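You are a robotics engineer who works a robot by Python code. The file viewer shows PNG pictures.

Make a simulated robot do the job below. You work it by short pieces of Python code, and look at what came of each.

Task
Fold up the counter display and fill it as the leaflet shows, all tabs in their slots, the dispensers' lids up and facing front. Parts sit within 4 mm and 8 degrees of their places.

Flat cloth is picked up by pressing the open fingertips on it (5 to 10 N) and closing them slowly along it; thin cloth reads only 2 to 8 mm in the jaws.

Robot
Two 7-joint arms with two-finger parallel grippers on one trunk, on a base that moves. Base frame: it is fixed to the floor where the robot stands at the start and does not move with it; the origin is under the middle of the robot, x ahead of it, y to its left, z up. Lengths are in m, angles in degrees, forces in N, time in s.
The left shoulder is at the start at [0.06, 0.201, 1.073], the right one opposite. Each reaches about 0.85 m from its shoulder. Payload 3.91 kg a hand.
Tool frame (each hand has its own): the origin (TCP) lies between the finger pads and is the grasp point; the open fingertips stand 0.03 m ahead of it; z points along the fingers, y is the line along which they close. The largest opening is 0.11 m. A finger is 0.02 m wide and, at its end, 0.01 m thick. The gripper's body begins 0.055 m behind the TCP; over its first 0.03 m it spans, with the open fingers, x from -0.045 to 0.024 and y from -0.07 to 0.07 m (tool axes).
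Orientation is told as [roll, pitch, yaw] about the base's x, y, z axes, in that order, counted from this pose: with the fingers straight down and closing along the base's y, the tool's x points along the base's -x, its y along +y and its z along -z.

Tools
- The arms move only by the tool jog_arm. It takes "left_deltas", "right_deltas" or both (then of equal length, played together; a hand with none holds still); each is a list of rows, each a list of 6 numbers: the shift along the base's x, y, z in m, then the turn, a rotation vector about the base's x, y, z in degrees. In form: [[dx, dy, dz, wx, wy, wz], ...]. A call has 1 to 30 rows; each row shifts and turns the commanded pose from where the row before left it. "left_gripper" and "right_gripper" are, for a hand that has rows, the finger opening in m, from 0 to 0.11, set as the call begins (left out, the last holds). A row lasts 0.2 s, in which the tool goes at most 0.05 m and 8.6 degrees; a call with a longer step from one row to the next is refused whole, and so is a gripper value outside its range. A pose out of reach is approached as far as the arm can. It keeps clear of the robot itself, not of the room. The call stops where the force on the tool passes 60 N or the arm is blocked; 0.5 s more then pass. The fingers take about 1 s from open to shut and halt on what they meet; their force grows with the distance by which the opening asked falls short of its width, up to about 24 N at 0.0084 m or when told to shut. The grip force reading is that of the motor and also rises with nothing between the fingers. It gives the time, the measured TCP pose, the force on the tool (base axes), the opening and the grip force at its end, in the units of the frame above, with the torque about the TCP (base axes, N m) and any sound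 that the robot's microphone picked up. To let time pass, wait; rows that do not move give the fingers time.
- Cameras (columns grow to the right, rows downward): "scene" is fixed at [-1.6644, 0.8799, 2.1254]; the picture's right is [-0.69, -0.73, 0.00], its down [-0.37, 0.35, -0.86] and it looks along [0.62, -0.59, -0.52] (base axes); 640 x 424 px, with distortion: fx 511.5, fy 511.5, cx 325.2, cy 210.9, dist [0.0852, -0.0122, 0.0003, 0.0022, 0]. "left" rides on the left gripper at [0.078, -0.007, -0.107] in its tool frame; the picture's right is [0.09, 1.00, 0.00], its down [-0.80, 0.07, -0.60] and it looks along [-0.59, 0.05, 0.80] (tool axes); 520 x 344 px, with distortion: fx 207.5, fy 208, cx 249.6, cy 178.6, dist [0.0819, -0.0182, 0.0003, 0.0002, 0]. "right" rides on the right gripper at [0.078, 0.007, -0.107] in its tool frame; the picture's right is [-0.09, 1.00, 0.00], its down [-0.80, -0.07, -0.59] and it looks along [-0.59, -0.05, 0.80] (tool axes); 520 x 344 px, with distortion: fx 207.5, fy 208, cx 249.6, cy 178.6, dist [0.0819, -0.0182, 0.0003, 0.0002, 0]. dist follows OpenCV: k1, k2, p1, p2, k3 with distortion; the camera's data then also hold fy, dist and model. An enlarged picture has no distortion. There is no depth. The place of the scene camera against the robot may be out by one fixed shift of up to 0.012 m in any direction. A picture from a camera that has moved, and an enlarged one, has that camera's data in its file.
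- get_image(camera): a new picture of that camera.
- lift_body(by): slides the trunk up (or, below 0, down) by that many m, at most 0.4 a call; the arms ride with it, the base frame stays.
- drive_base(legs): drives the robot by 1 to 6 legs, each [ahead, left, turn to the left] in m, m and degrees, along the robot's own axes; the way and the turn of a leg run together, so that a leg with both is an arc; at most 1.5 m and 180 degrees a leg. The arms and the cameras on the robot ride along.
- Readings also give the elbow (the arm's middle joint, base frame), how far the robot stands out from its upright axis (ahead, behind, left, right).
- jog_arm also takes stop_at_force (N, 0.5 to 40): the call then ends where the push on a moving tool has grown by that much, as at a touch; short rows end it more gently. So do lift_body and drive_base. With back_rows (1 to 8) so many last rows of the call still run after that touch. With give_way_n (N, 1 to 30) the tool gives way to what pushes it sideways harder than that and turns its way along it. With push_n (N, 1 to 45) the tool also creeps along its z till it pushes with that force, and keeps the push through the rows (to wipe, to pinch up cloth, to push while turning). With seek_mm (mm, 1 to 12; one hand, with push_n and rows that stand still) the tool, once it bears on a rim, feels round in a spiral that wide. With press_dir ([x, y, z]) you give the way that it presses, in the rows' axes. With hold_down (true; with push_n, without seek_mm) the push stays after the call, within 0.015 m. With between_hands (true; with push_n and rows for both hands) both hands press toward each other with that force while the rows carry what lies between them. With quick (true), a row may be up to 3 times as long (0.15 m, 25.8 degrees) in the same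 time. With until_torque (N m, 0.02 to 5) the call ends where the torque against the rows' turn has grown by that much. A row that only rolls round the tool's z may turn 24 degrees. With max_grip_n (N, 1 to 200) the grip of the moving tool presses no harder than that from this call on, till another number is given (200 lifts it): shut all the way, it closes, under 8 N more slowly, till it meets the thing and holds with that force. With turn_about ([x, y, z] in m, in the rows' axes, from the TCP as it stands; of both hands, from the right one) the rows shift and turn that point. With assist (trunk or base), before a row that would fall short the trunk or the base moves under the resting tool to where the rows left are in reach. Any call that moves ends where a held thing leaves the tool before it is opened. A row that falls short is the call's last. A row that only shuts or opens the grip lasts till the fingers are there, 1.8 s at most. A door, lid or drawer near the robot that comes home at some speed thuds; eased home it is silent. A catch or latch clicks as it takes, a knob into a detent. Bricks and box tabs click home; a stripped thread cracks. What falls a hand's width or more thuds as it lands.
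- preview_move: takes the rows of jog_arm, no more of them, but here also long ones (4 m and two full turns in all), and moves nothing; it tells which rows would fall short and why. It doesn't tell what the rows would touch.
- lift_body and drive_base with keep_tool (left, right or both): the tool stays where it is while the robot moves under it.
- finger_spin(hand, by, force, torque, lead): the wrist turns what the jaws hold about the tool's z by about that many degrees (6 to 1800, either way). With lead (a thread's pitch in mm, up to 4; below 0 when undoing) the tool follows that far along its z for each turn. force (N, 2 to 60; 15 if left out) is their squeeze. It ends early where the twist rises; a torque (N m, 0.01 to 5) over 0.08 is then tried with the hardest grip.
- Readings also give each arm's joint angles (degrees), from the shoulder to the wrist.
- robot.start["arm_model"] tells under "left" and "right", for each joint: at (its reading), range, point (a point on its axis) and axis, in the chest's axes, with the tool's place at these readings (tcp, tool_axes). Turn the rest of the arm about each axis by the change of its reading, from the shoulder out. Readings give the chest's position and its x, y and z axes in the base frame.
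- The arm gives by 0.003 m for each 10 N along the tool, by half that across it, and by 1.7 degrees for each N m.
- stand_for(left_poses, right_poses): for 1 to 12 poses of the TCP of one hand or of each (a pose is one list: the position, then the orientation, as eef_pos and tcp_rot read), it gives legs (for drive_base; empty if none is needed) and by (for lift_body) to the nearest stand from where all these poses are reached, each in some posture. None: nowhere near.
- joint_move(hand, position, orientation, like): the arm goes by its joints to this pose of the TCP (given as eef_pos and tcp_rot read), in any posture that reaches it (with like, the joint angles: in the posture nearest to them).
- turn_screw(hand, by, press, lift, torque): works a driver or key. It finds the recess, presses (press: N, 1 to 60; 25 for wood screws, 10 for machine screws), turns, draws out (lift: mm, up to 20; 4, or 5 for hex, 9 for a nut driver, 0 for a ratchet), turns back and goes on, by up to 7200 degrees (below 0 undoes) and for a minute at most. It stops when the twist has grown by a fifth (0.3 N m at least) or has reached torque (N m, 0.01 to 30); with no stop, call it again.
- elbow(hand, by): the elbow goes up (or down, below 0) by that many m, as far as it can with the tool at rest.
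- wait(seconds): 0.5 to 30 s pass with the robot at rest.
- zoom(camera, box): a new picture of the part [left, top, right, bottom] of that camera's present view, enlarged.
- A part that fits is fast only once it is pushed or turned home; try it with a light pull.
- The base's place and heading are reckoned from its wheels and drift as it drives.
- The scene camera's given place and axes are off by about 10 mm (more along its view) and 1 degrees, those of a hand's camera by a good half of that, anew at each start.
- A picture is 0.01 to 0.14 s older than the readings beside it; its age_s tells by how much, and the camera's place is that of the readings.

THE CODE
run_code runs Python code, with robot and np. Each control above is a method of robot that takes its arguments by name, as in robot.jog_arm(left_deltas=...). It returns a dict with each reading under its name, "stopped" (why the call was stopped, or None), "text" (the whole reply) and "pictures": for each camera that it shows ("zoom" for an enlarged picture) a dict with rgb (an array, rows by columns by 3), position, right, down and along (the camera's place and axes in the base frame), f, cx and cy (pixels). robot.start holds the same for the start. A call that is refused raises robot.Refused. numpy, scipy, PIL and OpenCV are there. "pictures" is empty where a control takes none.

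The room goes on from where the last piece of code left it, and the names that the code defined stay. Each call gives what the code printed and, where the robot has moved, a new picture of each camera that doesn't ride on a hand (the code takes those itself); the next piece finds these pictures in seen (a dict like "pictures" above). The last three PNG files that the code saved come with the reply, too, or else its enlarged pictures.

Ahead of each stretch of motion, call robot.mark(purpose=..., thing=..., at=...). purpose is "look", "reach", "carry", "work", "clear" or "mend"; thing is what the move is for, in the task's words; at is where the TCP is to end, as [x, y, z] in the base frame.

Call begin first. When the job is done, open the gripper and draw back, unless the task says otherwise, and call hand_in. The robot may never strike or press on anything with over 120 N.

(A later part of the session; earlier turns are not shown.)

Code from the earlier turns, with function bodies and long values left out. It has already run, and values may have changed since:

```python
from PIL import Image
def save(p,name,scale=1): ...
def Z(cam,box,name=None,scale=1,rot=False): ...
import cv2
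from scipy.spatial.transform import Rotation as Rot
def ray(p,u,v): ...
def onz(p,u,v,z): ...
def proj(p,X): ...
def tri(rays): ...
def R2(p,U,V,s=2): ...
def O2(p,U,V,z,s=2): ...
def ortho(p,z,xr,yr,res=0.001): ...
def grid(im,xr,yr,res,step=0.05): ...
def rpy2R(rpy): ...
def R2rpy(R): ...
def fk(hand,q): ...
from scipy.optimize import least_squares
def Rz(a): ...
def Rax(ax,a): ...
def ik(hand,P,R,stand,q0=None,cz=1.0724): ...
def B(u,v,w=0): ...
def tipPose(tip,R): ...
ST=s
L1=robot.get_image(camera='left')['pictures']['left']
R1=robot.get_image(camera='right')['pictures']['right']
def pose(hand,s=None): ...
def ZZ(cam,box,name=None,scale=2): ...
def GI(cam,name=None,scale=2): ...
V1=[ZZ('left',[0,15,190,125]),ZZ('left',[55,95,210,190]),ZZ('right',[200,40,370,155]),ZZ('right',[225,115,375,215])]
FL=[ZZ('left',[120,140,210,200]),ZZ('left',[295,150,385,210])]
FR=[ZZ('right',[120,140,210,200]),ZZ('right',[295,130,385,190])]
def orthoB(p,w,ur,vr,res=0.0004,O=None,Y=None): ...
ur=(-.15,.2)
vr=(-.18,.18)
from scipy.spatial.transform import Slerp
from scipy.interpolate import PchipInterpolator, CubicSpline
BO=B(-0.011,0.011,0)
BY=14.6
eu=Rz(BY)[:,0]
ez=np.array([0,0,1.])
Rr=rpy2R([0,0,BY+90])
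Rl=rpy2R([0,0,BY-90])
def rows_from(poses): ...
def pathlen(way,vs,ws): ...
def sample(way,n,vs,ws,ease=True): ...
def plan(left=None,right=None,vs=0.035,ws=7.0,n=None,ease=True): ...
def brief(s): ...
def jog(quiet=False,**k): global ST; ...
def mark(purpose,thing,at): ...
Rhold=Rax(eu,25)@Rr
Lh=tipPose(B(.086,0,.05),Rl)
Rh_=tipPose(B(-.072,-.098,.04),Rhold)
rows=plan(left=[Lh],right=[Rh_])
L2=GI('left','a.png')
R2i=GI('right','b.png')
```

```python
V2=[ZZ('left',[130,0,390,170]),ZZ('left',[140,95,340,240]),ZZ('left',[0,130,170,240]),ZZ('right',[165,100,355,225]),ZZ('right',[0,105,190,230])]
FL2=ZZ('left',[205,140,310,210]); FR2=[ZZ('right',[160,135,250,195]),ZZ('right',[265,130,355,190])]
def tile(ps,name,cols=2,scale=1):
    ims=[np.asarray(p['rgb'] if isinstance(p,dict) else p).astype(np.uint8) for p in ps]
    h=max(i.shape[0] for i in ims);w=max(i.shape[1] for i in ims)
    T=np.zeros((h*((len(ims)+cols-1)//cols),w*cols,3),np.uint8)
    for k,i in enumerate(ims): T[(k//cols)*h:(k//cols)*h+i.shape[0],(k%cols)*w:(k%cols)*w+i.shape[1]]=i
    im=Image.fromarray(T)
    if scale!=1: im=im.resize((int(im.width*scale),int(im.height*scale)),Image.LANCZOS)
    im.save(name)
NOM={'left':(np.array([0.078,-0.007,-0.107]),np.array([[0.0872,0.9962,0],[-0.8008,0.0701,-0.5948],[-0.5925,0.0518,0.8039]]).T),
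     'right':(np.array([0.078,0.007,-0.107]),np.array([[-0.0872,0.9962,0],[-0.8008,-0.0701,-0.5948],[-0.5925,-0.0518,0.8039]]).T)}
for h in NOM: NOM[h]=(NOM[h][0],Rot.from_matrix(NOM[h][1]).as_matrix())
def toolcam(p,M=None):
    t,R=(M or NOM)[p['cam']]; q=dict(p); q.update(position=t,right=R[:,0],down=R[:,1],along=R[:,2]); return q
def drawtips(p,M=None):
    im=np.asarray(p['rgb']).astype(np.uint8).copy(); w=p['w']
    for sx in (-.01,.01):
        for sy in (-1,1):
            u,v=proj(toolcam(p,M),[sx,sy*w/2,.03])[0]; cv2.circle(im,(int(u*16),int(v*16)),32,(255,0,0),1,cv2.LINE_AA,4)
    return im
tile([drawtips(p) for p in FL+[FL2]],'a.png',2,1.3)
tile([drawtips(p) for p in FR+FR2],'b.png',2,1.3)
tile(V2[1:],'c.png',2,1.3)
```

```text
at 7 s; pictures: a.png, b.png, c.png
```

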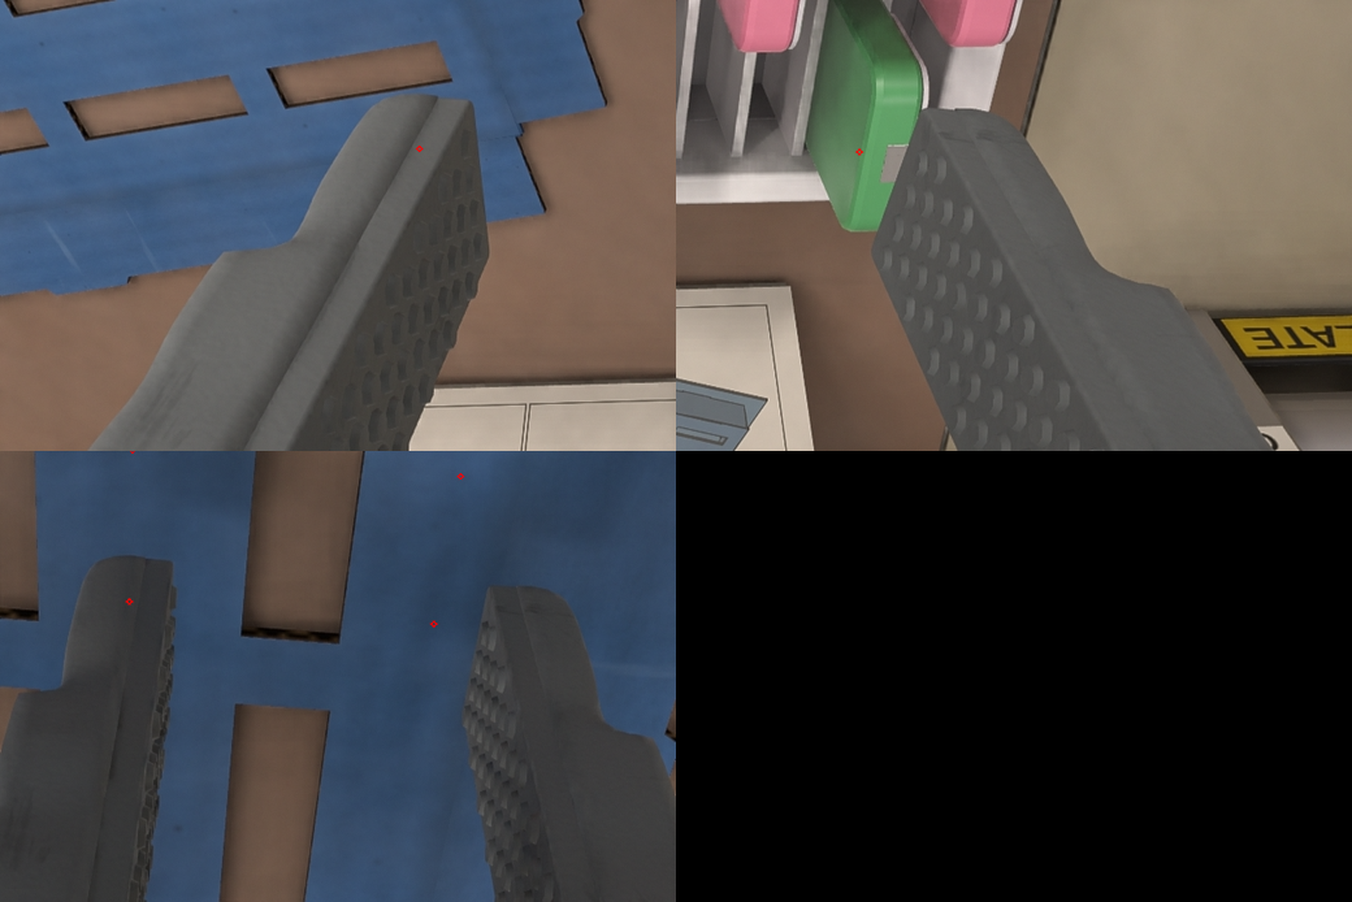

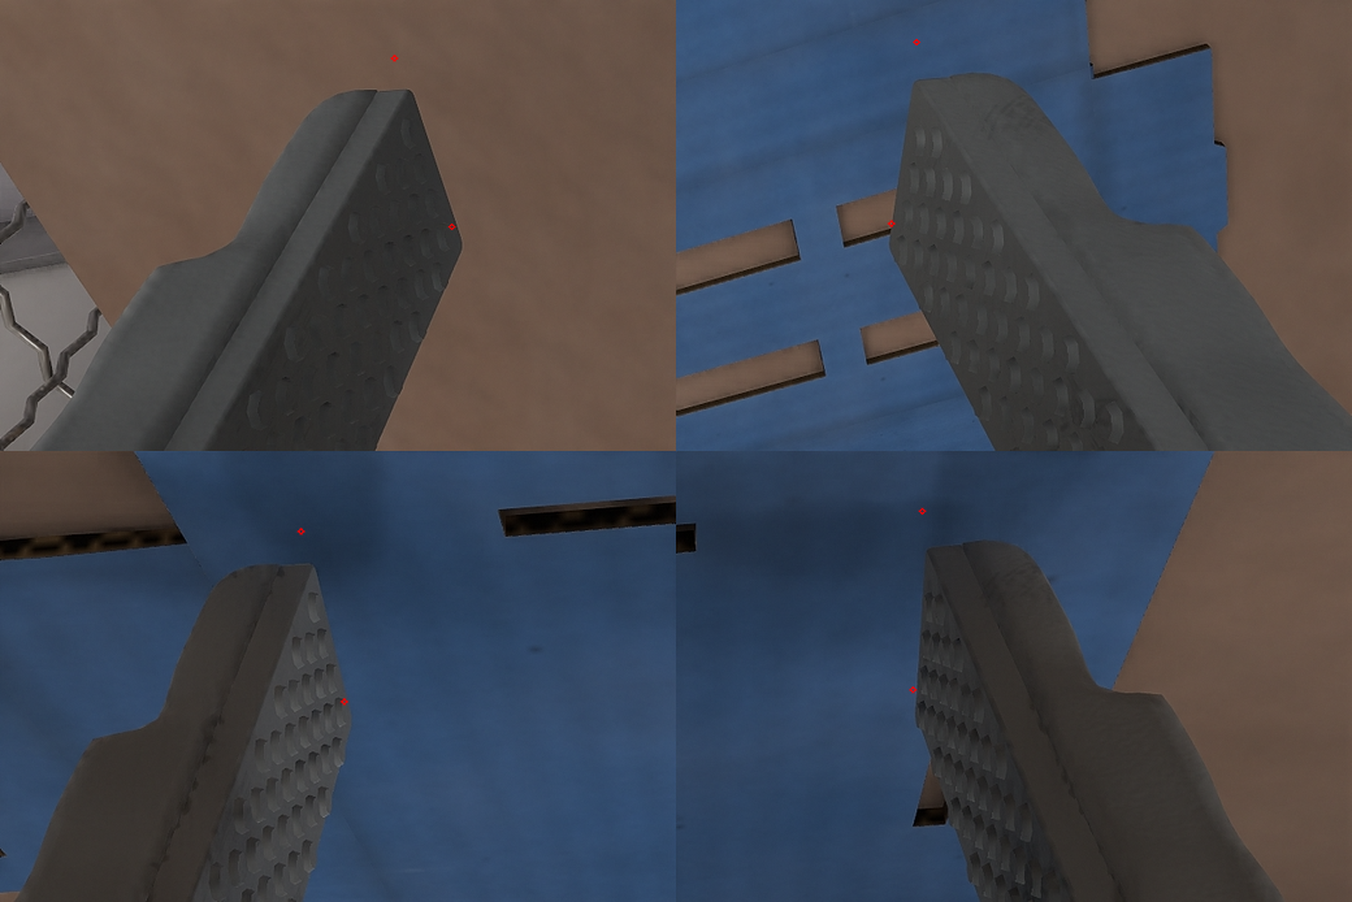

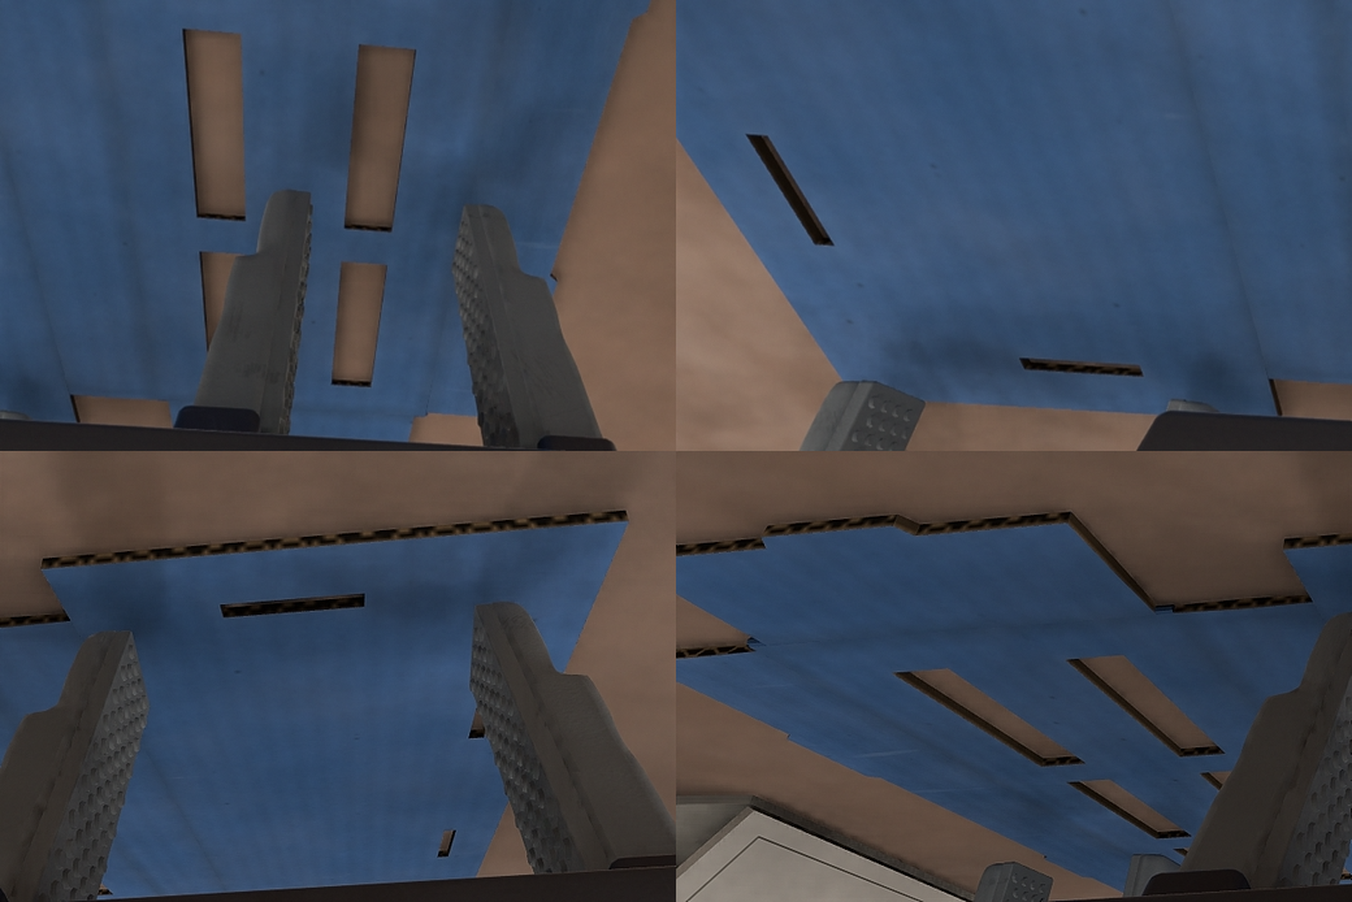

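```python
from scipy.ndimage import map_coordinates, gaussian_filter
def t13(U,V): return ((U+.5)/1.3-.5,(V+.5)/1.3-.5)
fing=[(FL[0],1,-1,473,100),(FL[0],-1,-1,490,252),(FL[1],1,1,248,108),(FL[1],-1,1,195,256),(FL2,1,-1,173,110),(FL2,1,1,488,135),
(FR[0],1,-1,411,89),(FR[0],-1,-1,463,246),(FR[1],1,1,238,80),(FR[1],-1,1,213,243),(FR2[0],1,-1,314,112),(FR2[0],-1,-1,352,271),(FR2[1],1,1,250,97),(FR2[1],-1,1,241,261)]
def tcp_of(p):
    t,Rc=NOM[p['cam']]; C=Rot.from_matrix(np.array([p['right'],p['down'],p['along']]).T).as_matrix(); R=C@Rc.T
    return np.array(p['position'])-R@t,R
def withcam(p,pos,C):
    q=dict(p); q.update(position=pos,right=C[:,0],down=C[:,1],along=C[:,2]); return q
G0=dict(Wb=.1354,Db=.124,Ww=.1162,a0=.0552,a1=.0704,b0=.102,b1=.1168,hl=.0296,pv=.072,sv0=.1134,sv1=.1182,su0=.0356,su1=.0692,fu0=.1024,fu1=.1076,fv0=.0418,fv1=.075)
def edges(g):
    E=[] # (p0,p1,normal pointing out of the blue)
    def rect(u0,u1,v0,v1):
        E.extend([((u0,v0),(u0,v1),(1,0)),((u1,v0),(u1,v1),(-1,0)),((u0,v0),(u1,v0),(0,1)),((u0,v1),(u1,v1),(0,-1))])
    E.append(((-g['Db'],-g['Wb']),(-g['Db'],g['Wb']),(-1,0)))
    for s_ in (1,-1):
        E.append(((-g['Db'],s_*g['Wb']),(0,s_*g['Wb']),(0,s_)))
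        E.append(((0,s_*g['Ww']),(0,s_*g['Wb']),(1,0)))
        E.append(((0,s_*g['Ww']),(.032,s_*g['Ww']),(0,s_)))
        rect(-g['su1'],-g['su0'],*sorted([s_*g['sv0'],s_*g['sv1']]))
        rect(-g['fu1'],-g['fu0'],*sorted([s_*g['fv0'],s_*g['fv1']]))
    for k in (-1,0,1):
        rect(g['a0'],g['a1'],k*g['pv']-g['hl'],k*g['pv']+g['hl']); rect(g['b0'],g['b1'],k*g['pv']-g['hl'],k*g['pv']+g['hl'])
    return np.array(E,float)
# first guess of each view's camera in the blank frame
def pnp(p,obs,pos0,C0):
    X=np.array([o[0] for o in obs],float); uv=np.array([o[1] for o in obs])
    f=lambda x:(proj(withcam(p,pos0+x[:3],Rot.from_rotvec(x[3:]).as_matrix()@C0),X)-uv).ravel()
    s_=least_squares(f,np.zeros(6)); return pos0+s_.x[:3],Rot.from_rotvec(s_.x[3:]).as_matrix()@C0,np.abs(s_.fun).max()
def inB(p): return Rz(BY).T@(p['position']-BO),Rz(BY).T@np.array([p['right'],p['down'],p['along']]).T
h2=lambda U,V:((U+.5)/2-.5,(V+.5)/2-.5)
g=G0
init={}
init[0]=pnp(L1,[((-.124,.1354,0),h2(295,48)),((-.124,-.1354,0),h2(9,103)),((0,.1354,0),h2(353,198)),((0,-.1354,0),h2(109,238)),((.0628,0,0),h2(261,273)),((.1094,-.072,0),h2(224,316))],*inB(L1))
init[1]=pnp(R1,[((-.124,.1354,0),h2(715,96)),((-.124,-.1354,0),h2(413,213)),((0,.1354,0),h2(718,241)),((0,-.1354,0),h2(461,321)),((.0628,0,0),h2(593,330)),((.1094,-.072,0),h2(543,377))],*inB(R1))
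init[2]=pnp(L2,[((.0552,.0296,0),h2(381,207)),((.1168,.0296,0),h2(531,223)),((.0552,-.0296,0),h2(391,330)),((.1168,-.1016,0),h2(502,438)),((-.0524,-.1158,0),h2(211,440)),((-.105,-.0584,0),h2(54,352))],*inB(L2))
init[3]=pnp(R2i,[((0,-.1354,0),h2(355,265)),((-.124,-.1354,0),h2(682,237)),((-.105,.0584,0),h2(580,418)),((.0704,-.1016,0),h2(231,325)),((.1168,-.1016,0),h2(126,333)),((.102,.0296,0),h2(298,424))],*inB(R2i))
print([init[k][2] for k in init])
views=[(V1[0],0),(V1[1],0),(V1[2],1),(V1[3],1),(V2[0],2),(V2[1],2),(V2[2],2),(V2[3],3),(V2[4],3)]
def find_edge(im,a,n,rng=5):
    ts=np.arange(-rng-3,rng+3.01,.25); pts=a+ts[:,None]*n
    if pts.min()<2 or pts[:,0].max()>im.shape[1]-3 or pts[:,1].max()>im.shape[0]-3: return None
    c=np.stack([map_coordinates(im[...,k],[pts[:,1],pts[:,0]],order=1) for k in range(3)],1)
    bl=c[:,2]-c[:,0]; hi=np.median(bl[:8])
    if hi<30: return None
    idx=np.where(bl<0.25*hi)[0]
    if len(idx)==0 or idx[0]<10 or idx[0]>len(ts)-10: return None
    i=idx[0]; lo=bl[i:i+9].min()
    if lo>-2: return None
    lo=max(lo,bl[i+4]); m=(hi+lo)/2; j=np.where(bl<m)[0][0]
    return a+n*(ts[j-1]+.25*(bl[j-1]-m)/(bl[j-1]-bl[j]))
def collect(cams,g):
    E=edges(g); obs=[]
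    for p,k in views:
        q=withcam(p,*cams[k][:2]); im=np.asarray(p['rgb']).astype(float); o=[]
        for ei,(a,b,nn) in enumerate(E):
            m=max(1,min(12,int(np.linalg.norm(b-a)/.005)))
            for t in (np.arange(m)+1)/(m+1):
                X=np.r_[a+(b-a)*t,0]
                if (X-q['position'])@q['along']<.03: continue
                uv=proj(q,[X,X+np.r_[(b-a)*.01,0],X+np.r_[nn*.001,0]]); d=uv[1]-uv[0]; n=np.array([-d[1],d[0]])/np.linalg.norm(d)
                if n@(uv[2]-uv[0])<0:n=-n
                e=find_edge(im,uv[0],n,4)
                if e is not None: o.append((ei,t,*e,*n))
        obs.append(np.array(o))
    return obs
keys=list(G0); rep=[V1[0],V1[2],V2[0],V2[3]]
def unpack(x):
    M={h:(NOM[h][0]+x[6*i:6*i+3],Rot.from_rotvec(x[6*i+3:6*i+6]).as_matrix()@NOM[h][1]) for i,h in enumerate(('left','right'))}
    O=BO+x[12:15]; Y=BY+np.degrees(x[15]); g={k:G0[k]+x[42+i] for i,k in enumerate(keys)}
    cams={}
    for k,p in enumerate(rep):
        P,R=tcp_of(p); P=P+x[16+6*k:19+6*k]; R=Rot.from_rotvec(x[19+6*k:22+6*k]).as_matrix()@R; t,C=M[p['cam']]
        cams[k]=(Rz(Y).T@(P+R@t-O),Rz(Y).T@R@C)
    return M,O,Y,g,cams
def resid(x,parts=False):
    M,O,Y,g,cams=unpack(x); E=edges(g); r=[]
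    for (p,k),o in zip(views,obs):
        ei=o[:,0].astype(int); X=E[ei,0]+(E[ei,1]-E[ei,0])*o[:,1:2]
        r.append(((proj(withcam(p,*cams[k]),np.c_[X,np.zeros(len(X))])-o[:,2:4])*o[:,4:6]).sum(1)/.6)
    r.append(np.concatenate([(proj(toolcam(p,M),[sx*(.01+x[40]),sy*(p['w']/2+x[41]),.03])[0]-t13(U,V))/1.5 for p,sx,sy,U,V in fing]))
    r.append(np.r_[x[0:3]/.006,x[3:6]/.01,x[6:9]/.006,x[9:12]/.01,x[16:40]/np.tile([.0005]*3+[.001]*3,4),x[40]/.001,x[41]/.0005])
    return r if parts else np.concatenate(r)
cams=init; g=G0; x=np.zeros(42+len(keys))
for it in range(2):
    obs=collect(cams,g); sol=least_squares(resid,x,loss='soft_l1',x_scale=.001); x=sol.x
    M,O,Y,g,cams=unpack(x)
    print([(len(r_),round(float(np.sqrt(np.mean(r_**2))),2)) for r_ in resid(x,True)])
print('mountL',x[:3]*1e3,np.degrees(x[3:6]),'mountR',x[6:9]*1e3,np.degrees(x[9:12]))
print(O,Y,x[16:42]*1e3); print({k:round(v*1e3,1) for k,v in g.items()})
print(np.sqrt(np.diag(np.linalg.inv(sol.jac.T@sol.jac)))[:16]*1e3)
```

```text
[np.float64(0.45740953191341305), np.float64(0.5899457236904198), np.float64(0.4299910436581911), np.float64(1.9687638403175924)]
[(121, 0.22), (176, 0.18), (100, 0.14), (160, 0.21), (98, 0.22), (101, 0.22), (46, 0.27), (64, 0.81), (99, 0.34), (28, 0.84), (38, 0.93)]
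[(117, 0.23), (170, 0.2), (100, 0.15), (155, 0.22), (95, 0.21), (98, 0.21), (46, 0.31), (65, 0.8), (96, 0.33), (28, 0.84), (38, 0.93)]
mountL [14.6267 -5.8727 -4.3969] [-0.0175  0.5002  0.0034] mountR [ 5.3381 -1.9227 -2.7017] [-0.347  -0.1433 -0.4615]
[ 0.6877 -0.2282  0.8818] 14.598020024470419 [-0.2027 -0.0143 -0.0023  0.2864  0.0753 -0.8389  0.2688  1.1509 -0.2156
  0.3499  0.761   0.4542 -0.8992 -0.0057  0.6643  0.0598 -0.1669  0.0205
  0.6155 -0.9136 -0.2172  1.0121 -0.3553 -0.125  -0.3319  0.9028]
{'Wb': np.float64(128.1), 'Db': np.float64(118.1), 'Ww': np.float64(110.1), 'a0': np.float64(51.8), 'a1': np.float64(66.5), 'b0': np.float64(95.8), 'b1': np.float64(110.6), 'hl': np.float64(28.0), 'pv': np.float64(68.1), 'sv0': np.float64(107.4), 'sv1': np.float64(112.2), 'su0': np.float64(34.0), 'su1': np.float64(66.0), 'fu0': np.float64(97.4), 'fu1': np.float64(102.2), 'fv0': np.float64(39.1), 'fv1': np.float64(71.1)}
[0.3829 0.2567 0.5687 0.92   0.9912 1.5731 0.3825 0.2743 0.5636 1.1407
 1.2452 1.4653 0.4944 0.4408 0.6572 1.4536]
at 7 s; pictures: none, as the robot has not moved
```

```python
MC=M; GB=g; cal_cams=cams; BO=O.copy(); BY=Y
ev=Rz(BY)[:,1]; eu=Rz(BY)[:,0]; Rr=rpy2R([0,0,BY+90]); Rl=rpy2R([0,0,BY-90])
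def cor(p):
    P,R=tcp_of(p); t,C=MC[p['cam']]; return withcam(p,P+R@t,R@C)
def toB(X): return Rz(BY).T@(np.array(X)-BO)
vb=[withcam(p,*cal_cams[k]) for p,k in views]
ur=(-.13,.18);vr=(-.16,.16)
A=orthoB(vb[0],0,ur,vr,.00033,np.zeros(3),0);Bb=orthoB(vb[1],0,ur,vr,.00033,np.zeros(3),0); m=cv2.erode((Bb.sum(2)>0).astype(np.uint8),np.ones((9,9)))>0; A[m]=Bb[m]
Image.fromarray(grid(A,ur,vr,.00033,.02)).save('a.png')
A=orthoB(vb[4],0,(-.02,.18),(0.03,.09),.0002,np.zeros(3),0).astype(float)[...,2].mean(1); us=np.arange(.18,-.02,-.0002)
for c in (0,.031,.131):
    m=abs(us-c)<.006; print('crease',us[m][np.argmin(gaussian_filter(A,2)[m])])
# thickness at the base's corners
q=vb[7]
for top,bot,X in (((43,569-451),(42,559-451),(0,-.128)),((628,521-451),(626,510-451),(-.118,-.128))):
    print([tri([ray(q,*t13(*a)),(np.r_[X,0],ez)])[0] for a in (top,bot)])
q=vb[8]
print('flap corner',tri([ray(q,*t13(1069-676,523-451)),R2(withcam(L1,*cal_cams[0]),127,274),R2(withcam(R1,*cal_cams[1]),466,351)]))
print('leaflet edge',O2(cor(L2),737,358,.879),O2(cor(L1),617,376,.879),'table edge',toB(O2(cor(R1),104,129,.879)),toB(O2(cor(R1),620,2,.879)))
for h,p in (('left',L2),('right',R2i)):
    P,R=tcp_of(p); print(h,toB(P+.03*R[:,2]))
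for k,h in ((2,'left'),(3,'right')):
    pos,C=cal_cams[k]; R=C@MC[h][1].T; print(h,pos-R@MC[h][0]+.03*R[:,2])
```

```text
crease 0.005999999999995009
crease 0.03159999999999574
crease 0.1315999999999986
[array([-0.0001, -0.1279, -0.0001]), array([ 0.0001, -0.128 , -0.0026])]
[array([-0.118, -0.128, -0.   ]), array([-0.1181, -0.1281, -0.0028])]
flap corner (array([ 0.0374, -0.1395, -0.0009]), [0.00018252543460892646, 0.0004730169306969605, 0.0005923153836538871])
Traceback (most recent call last):
  File "code17", line 20, in <module>
    print('leaflet edge',O2(cor(L2),737,358,.879),O2(cor(L1),617,376,.879),'table edge',toB(O2(cor(R1),104,129,.879)),toB(O2(cor(R1),620,2,.879)))
                                                     ~~~^^^^
  File "code17", line 5, in cor
    P,R=tcp_of(p); t,C=MC[p['cam']]; return withcam(p,P+R@t,R@C)
        ~~~~~~^^^
  File "code16", line 7, in tcp_of
    t,Rc=NOM[p['cam']]; C=Rot.from_matrix(np.array([p['right'],p['down'],p['along']]).T).as_matrix(); R=C@Rc.T
             ~^^^^^^^
KeyError: 'cam'
at 7 s; pictures: a.png
```

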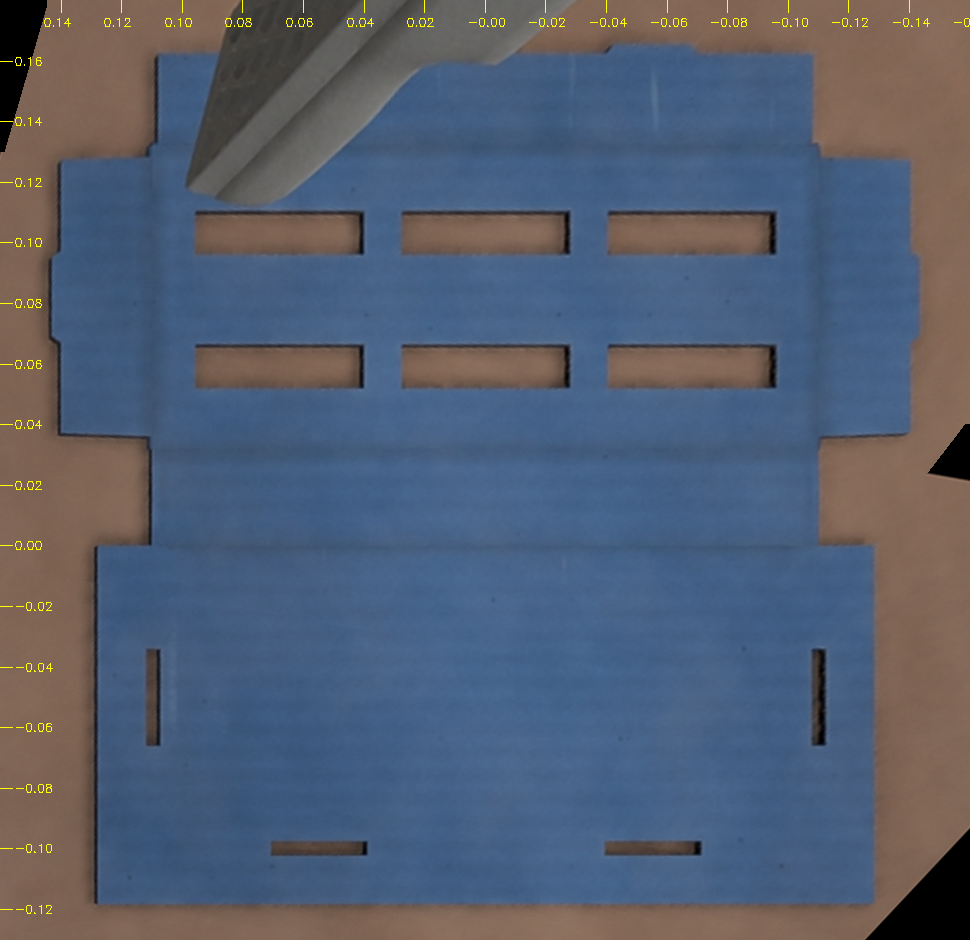

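```python
L1['cam']='left';R1['cam']='right'
print('leaflet edge',toB(O2(cor(L2),737,358,.879)),toB(O2(cor(L1),617,376,.879)),'table edge',toB(O2(cor(R1),104,129,.879)),toB(O2(cor(R1),620,2,.879)))
def rpose(hand): return np.array(ST[hand+'_eef_pos'],float),rpy2R(ST[hand+'_tcp_rot'])
_pc={}
def pose(hand,s=None):
    key=(hand,id(ST),ST['time_s'])
    if key not in _pc:
        p=dict(robot.get_image(camera=hand)['pictures'][hand]); p['cam']=hand
        P,R=tcp_of(p); _pc[key]=(0.7*P+0.3*rpose(hand)[0],R)
    return _pc[key]
def tipB(h):
    P,R=pose(h); return toB(P+.03*R[:,2])
print(tipB('left'),tipB('right'))
Rhold=Rax(eu,25)@Rr
La=tipPose(B(.0812,0,.005),Rl); Ra=tipPose(B(-.066,-.100,.0042+.003),Rhold)
mark('reach','counter display blank',La[0])
jog(**plan(left=[La],right=[Ra],n=3),left_gripper=0.0338)
mark('work','counter display base (hold it down)',Ra[0]-.003*ez)
jog(right_deltas=[[0]*6]*4,push_n=15,press_dir=[0,0,-1],hold_down=True)
print(tipB('left'),tipB('right'))
def overlay(p,segs,col=(255,255,0),q=None):
    im=np.ascontiguousarray(np.asarray(p['rgb'] if isinstance(p,dict) else p).astype(np.uint8)).copy(); q=q or cor(p)
    for a,b in segs:
        X=np.linspace(a,b,12)
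        if ((X-q['position'])@q['along']).min()<.01: continue
        uv=proj(q,X)
        if np.abs(uv).max()<5000: cv2.polylines(im,[(uv*16).astype(np.int32)],False,col,1,cv2.LINE_AA,4)
    return im
p=ZZ('left',[195,125,320,210])
segs=[(B(*e[0]),B(*e[1])) for e in edges(GB)]
tile([p,overlay(p,segs)],'a.png',2,1.3)
GI('right','b.png');
```

```text
leaflet edge [ 0.22   -0.0305 -0.0028] [ 0.2763  0.3888 -0.0028] table edge [-0.2509 -0.323  -0.0028] [-0.1956  0.0687 -0.0028]
[ 0.1067 -0.0118  0.024 ] [-0.0524 -0.1075  0.0135]
L [0.7635, -0.2066, 0.9183] [-0.1, 0.1, -75.3] F [-0.9, 0.7, 0.5] T [-0.01, -0.03, 0.01] w 0.0338 g 0.0
R [0.654, -0.355, 0.9157] [-0.1, -24.8, 105.0] F [0.6, -0.2, 0.2] T [-0.02, 0.0, -0.02] w 0.0701 g 0.1
t 8.1 stopped None ["left joints allow a turn about the tool's z of: [150.0, -250.0]", "right joints allow a turn about the tool's z of: [330.0, -110.0]"]
L [0.7632, -0.2065, 0.9183] [-0.1, 0.0, -75.3] F [-0.5, -0.5, 0.5] T [-0.02, -0.04, -0.02] w 0.0338 g 0.0
R [0.6532, -0.3547, 0.9129] [0.0, -24.9, 105.0] F [-3.0, -0.3, 16.4] T [0.04, 0.1, 0.01] w 0.0701 g 0.1
t 9.1 stopped None ["right joints allow a turn about the tool's z of: [330.0, -110.0]"]
[0.0789 0.0013 0.0064] [-0.0656 -0.1007  0.0045]
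at 9 s; pictures: scene, a.png, b.png
```

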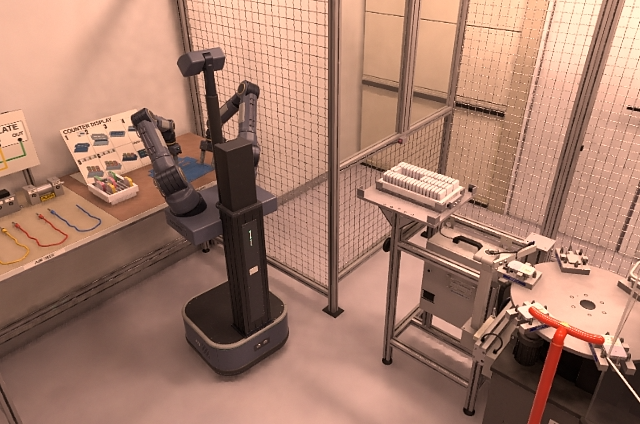

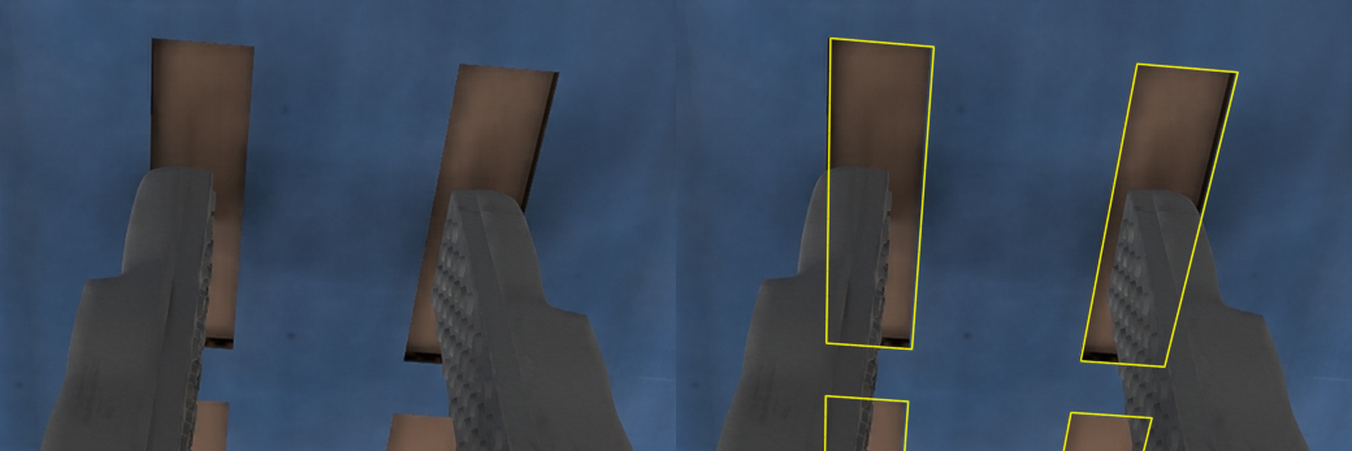

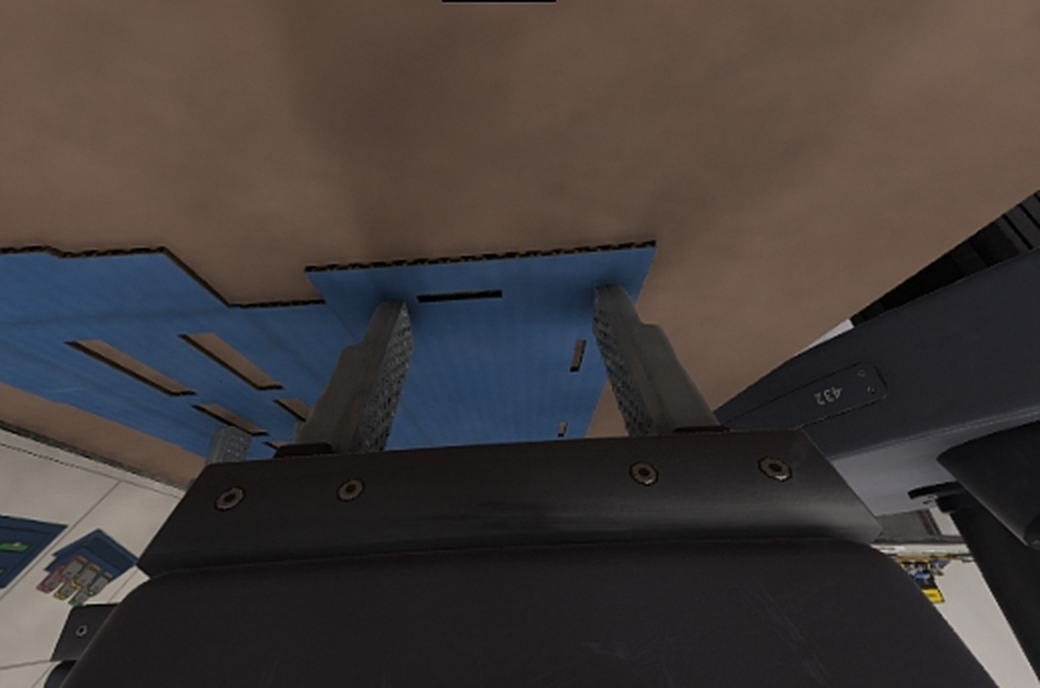

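```python
Lg=tipPose(B(.0812,0,-.0028),Rl)
mark('reach','counter display top (bridge between the windows)',Lg[0])
d1=.002*eu-.003*ez
jog(left_deltas=[[*d1,0,0,0],[0,0,-.003,0,0,0],[0,0,-.002,0,0,0],[0,0,-.0015,0,0,0],[0,0,-.001,0,0,0]],stop_at_force=3)
print(tipB('left'),tipB('right'))
p=ZZ('left',[195,125,320,210]); tile([p,overlay(p,segs)],'a.png',2,1.3)
```

```text
L [0.7668, -0.2063, 0.9104] [-0.1, 0.1, -75.3] F [0.2, 0.0, -0.1] T [0.01, 0.01, 0.01] w 0.0338 g 0.1
R [0.6532, -0.3547, 0.9129] [0.0, -24.9, 105.0] F [-2.7, 0.5, 15.2] T [0.06, 0.12, 0.01] w 0.0701 g 0.7
t 10.8 stopped stopped in row 5 (left hand): the force on the tool changed by as much as was asked; the commanded pose now lies on the row's line, as far along as the tool got ["left joints allow a turn about the tool's z of: [150.0, -250.0]", "stopped in row 5 (left hand): the force on the tool changed by as much as was asked; the commanded pose now lies on the row's line, as far along as the tool got"]
[ 0.0821  0.0014 -0.0019] [-0.0656 -0.1006  0.0045]
at 11 s; pictures: scene, a.png
```

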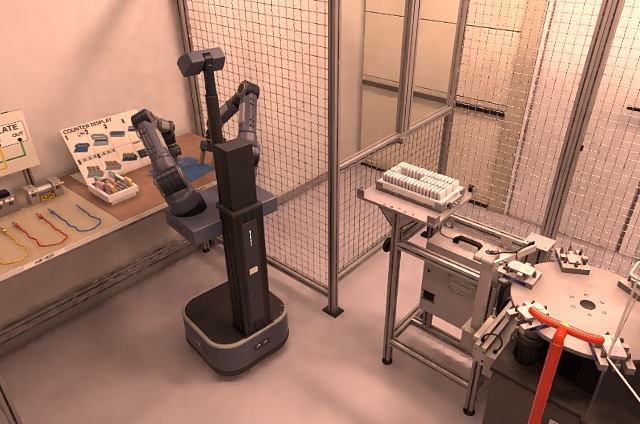

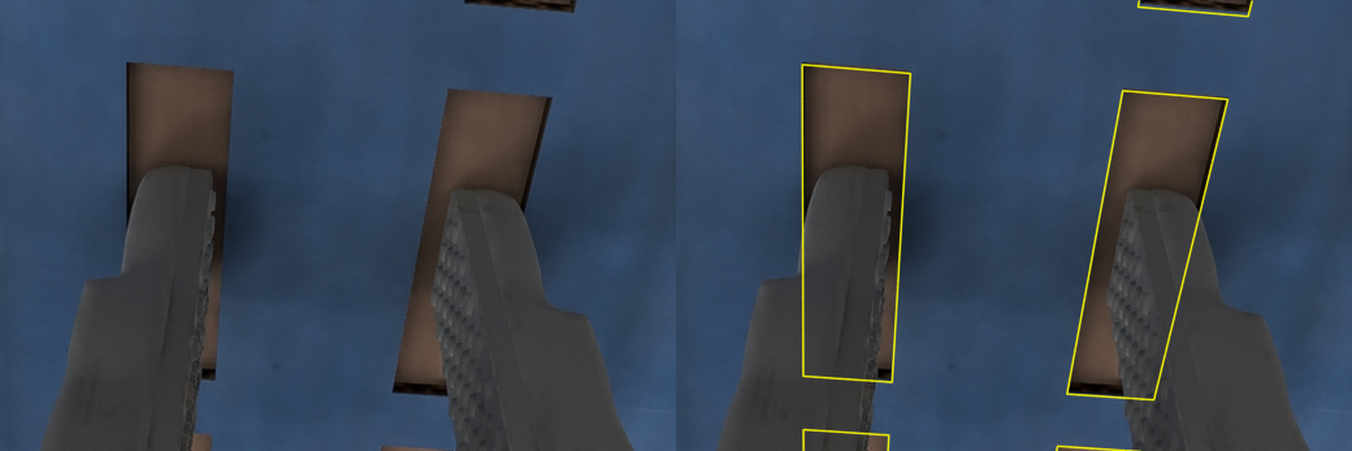

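```python
jog(left_deltas=[[0]*6]*3,push_n=4)
jog(left_deltas=[[0]*6]*5,left_gripper=0.0)
print(tipB('left'),tipB('right'))
p=ZZ('left',[195,125,320,210]); tile([p,overlay(p,segs)],'a.png',2,1.3)
Pg,Rg=pose('left'); Zg=p
H1=B(0,0,-.0014)
def arc(P,R,c,a0,a1,n):
    w=np.ones(n); w[0]=w[-1]=.5
    A=a0+(a1-a0)*np.r_[0,np.cumsum(w)]/w.sum()
    return [(c+Rax(ev,-a)@(P-c),Rax(ev,-a)@R) for a in A]
print(robot.preview_move(left_deltas=rows_from(arc(Pg,Rg,H1,0,85,20)))['text'])
```

```text
L [0.7669, -0.2065, 0.9103] [0.0, 0.1, -75.3] F [0.3, 0.4, 3.4] T [0.04, -0.04, -0.05] w 0.0339 g 0.1
R [0.6532, -0.3547, 0.9129] [0.0, -24.9, 105.0] F [-2.8, -0.2, 14.7] T [0.02, 0.1, -0.04] w 0.0701 g 0.4
t 11.7 stopped None ["left joints allow a turn about the tool's z of: [150.0, -250.0]"]
L [0.7667, -0.2068, 0.9103] [0.0, 0.1, -75.3] F [0.0, 0.1, 4.7] T [0.01, 0.01, -0.01] w 0.028 g 23.6
R [0.6535, -0.3546, 0.9129] [0.0, -25.0, 104.9] F [-1.1, -2.2, 15.6] T [0.0, 0.1, 0.01] w 0.0701 g 0.0
t 13.3 stopped None ["left joints allow a turn about the tool's z of: [150.0, -250.0]"]
[ 0.0819  0.0009 -0.002 ] [-0.0652 -0.1007  0.0045]
every row is in reach
at 13 s; pictures: scene, a.png
```

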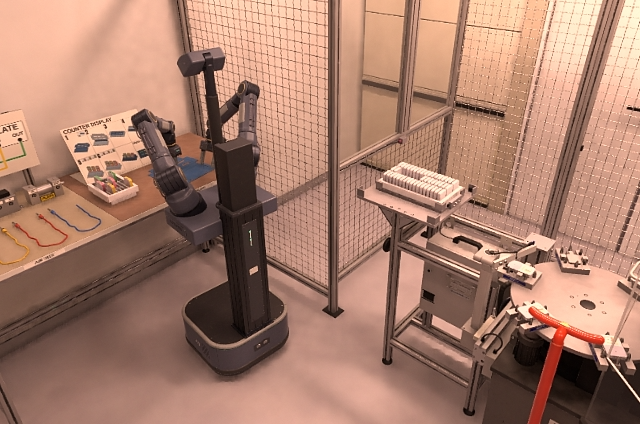

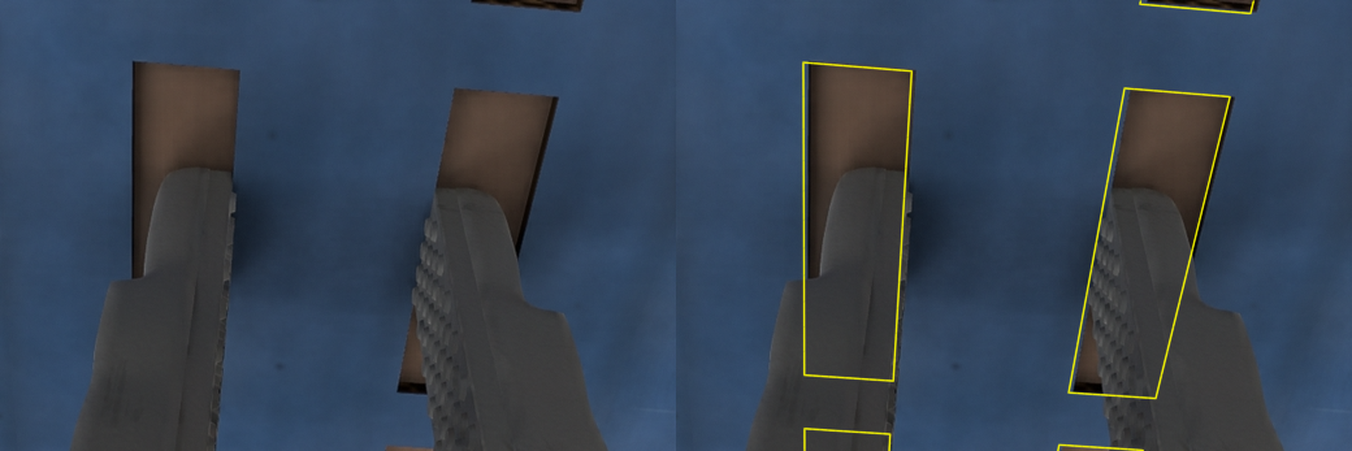

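```python
tipg=Pg+.03*Rg[:,2]
H1=tipg-.0812*eu+.0014*ez
A1=arc(Pg,Rg,H1,0,30,9)
rows=rows_from(A1); rows[0][2]+=.0013
mark('work','counter display back wall (fold up)',arc(Pg,Rg,H1,0,85,3)[-1][0])
jog(left_deltas=rows)
print(tipB('left'),pose('left')[0]-A1[-1][0])
GI('left','a.png');GI('right','b.png');Z('scene',[140,130,230,190],'c.png',1.5);
```

```text
L [0.7415, -0.2131, 0.9447] [30.5, 0.1, -75.2] F [1.1, 0.3, -1.3] T [0.07, -0.1, 0.21] w 0.028 g 24.1
R [0.6533, -0.3534, 0.9144] [-0.2, -25.1, 105.1] F [-0.6, -0.3, 15.1] T [0.02, 0.09, 0.07] w 0.0701 g 0.1
t 15.6 stopped None ["left joints allow a turn about the tool's z of: [180.0, -250.0]"]
[0.0718 0.0009 0.0381] [-0.0001 -0.0002 -0.0008]
at 16 s; pictures: scene, a.png, b.png, c.png
```

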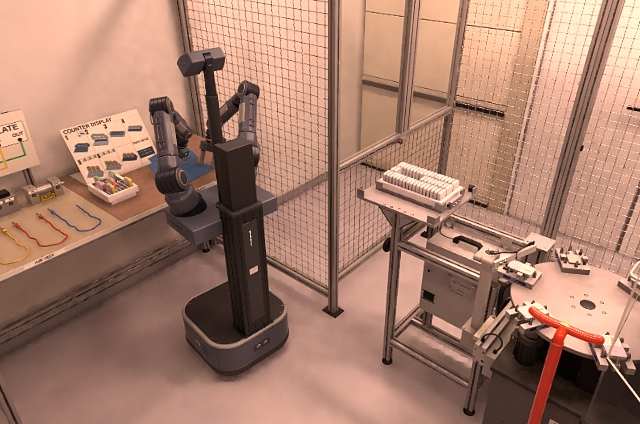

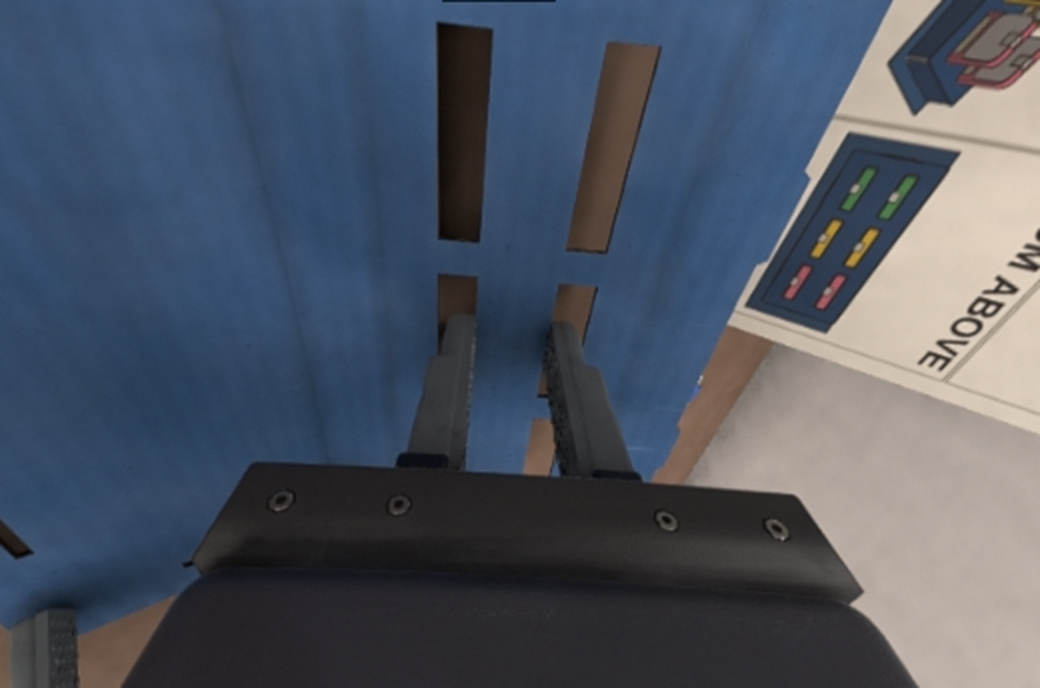

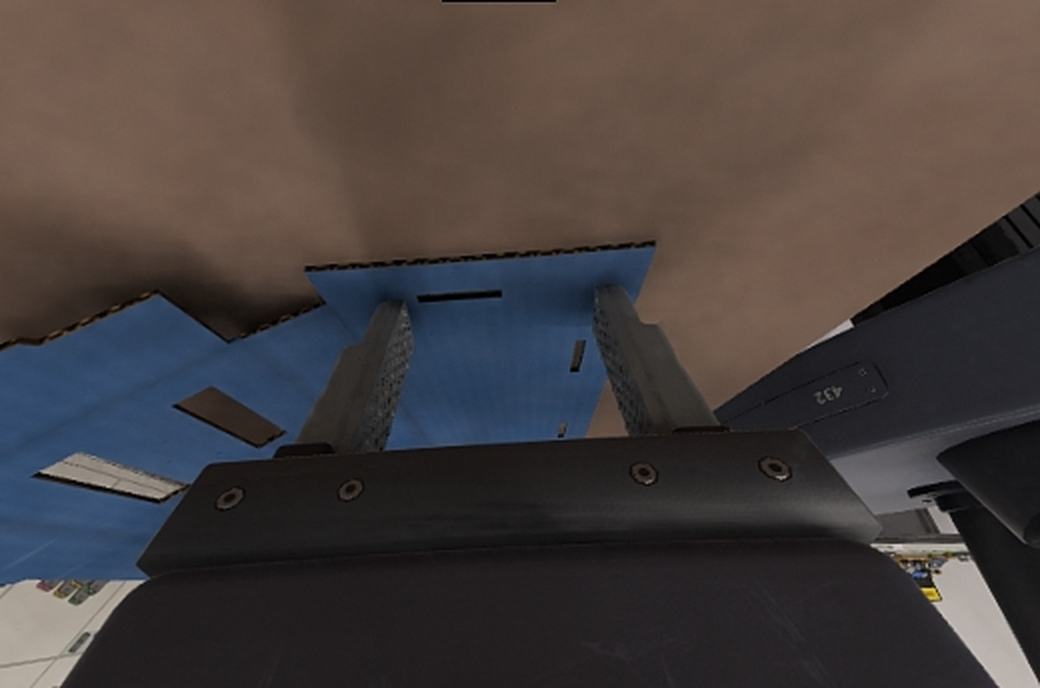

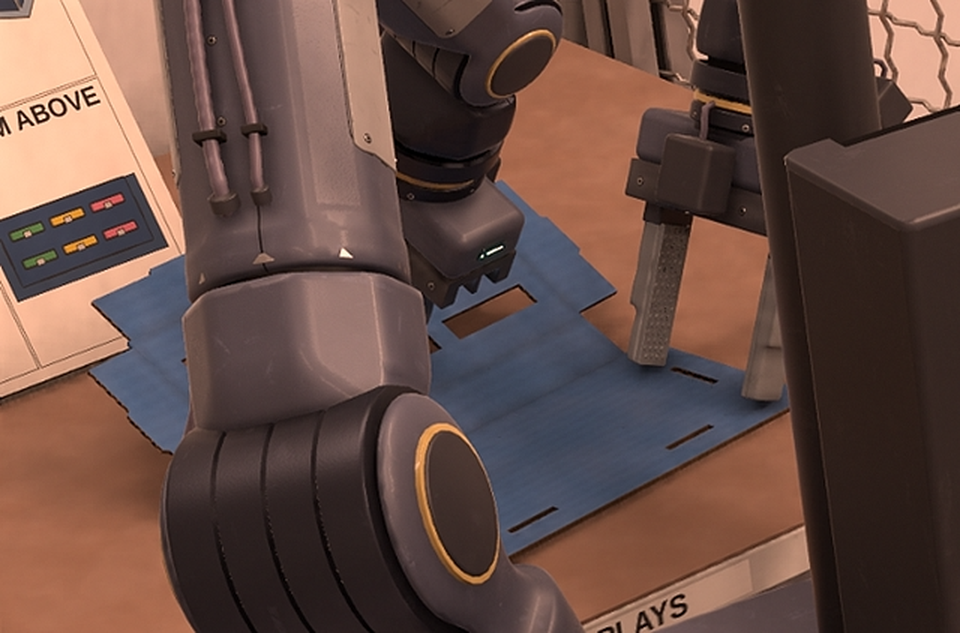

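```python
A2=arc(Pg,Rg,H1,30,84,14)
rows=rows_from(A2); rows[0][2]+=.0005
jog(left_deltas=rows)
print(tipB('left'),pose('left')[0]-A2[-1][0],ST['left_joint angles'])
GI('left','a.png');GI('right','b.png');Z('scene',[140,130,230,190],'c.png',1.5);
```

```text
L [0.669, -0.2318, 0.9655] [84.4, 0.0, -75.4] F [1.9, -0.1, -1.2] T [-0.1, -0.05, -0.02] w 0.028 g 23.9
R [0.6532, -0.3536, 0.9144] [0.0, -25.1, 105.2] F [0.3, -0.9, 15.9] T [0.01, 0.08, 0.13] w 0.0701 g 0.1
t 18.8 stopped None ["left joints allow a turn about the tool's z of: [240.0, -100.0]"]
[0.0109 0.0008 0.0804] [ 0.0004 -0.0001  0.0002] [-84.0, 77.5, -33.0, 108.7, -90.1, 57.6, 74.2]
at 19 s; pictures: scene, a.png, b.png, c.png
```

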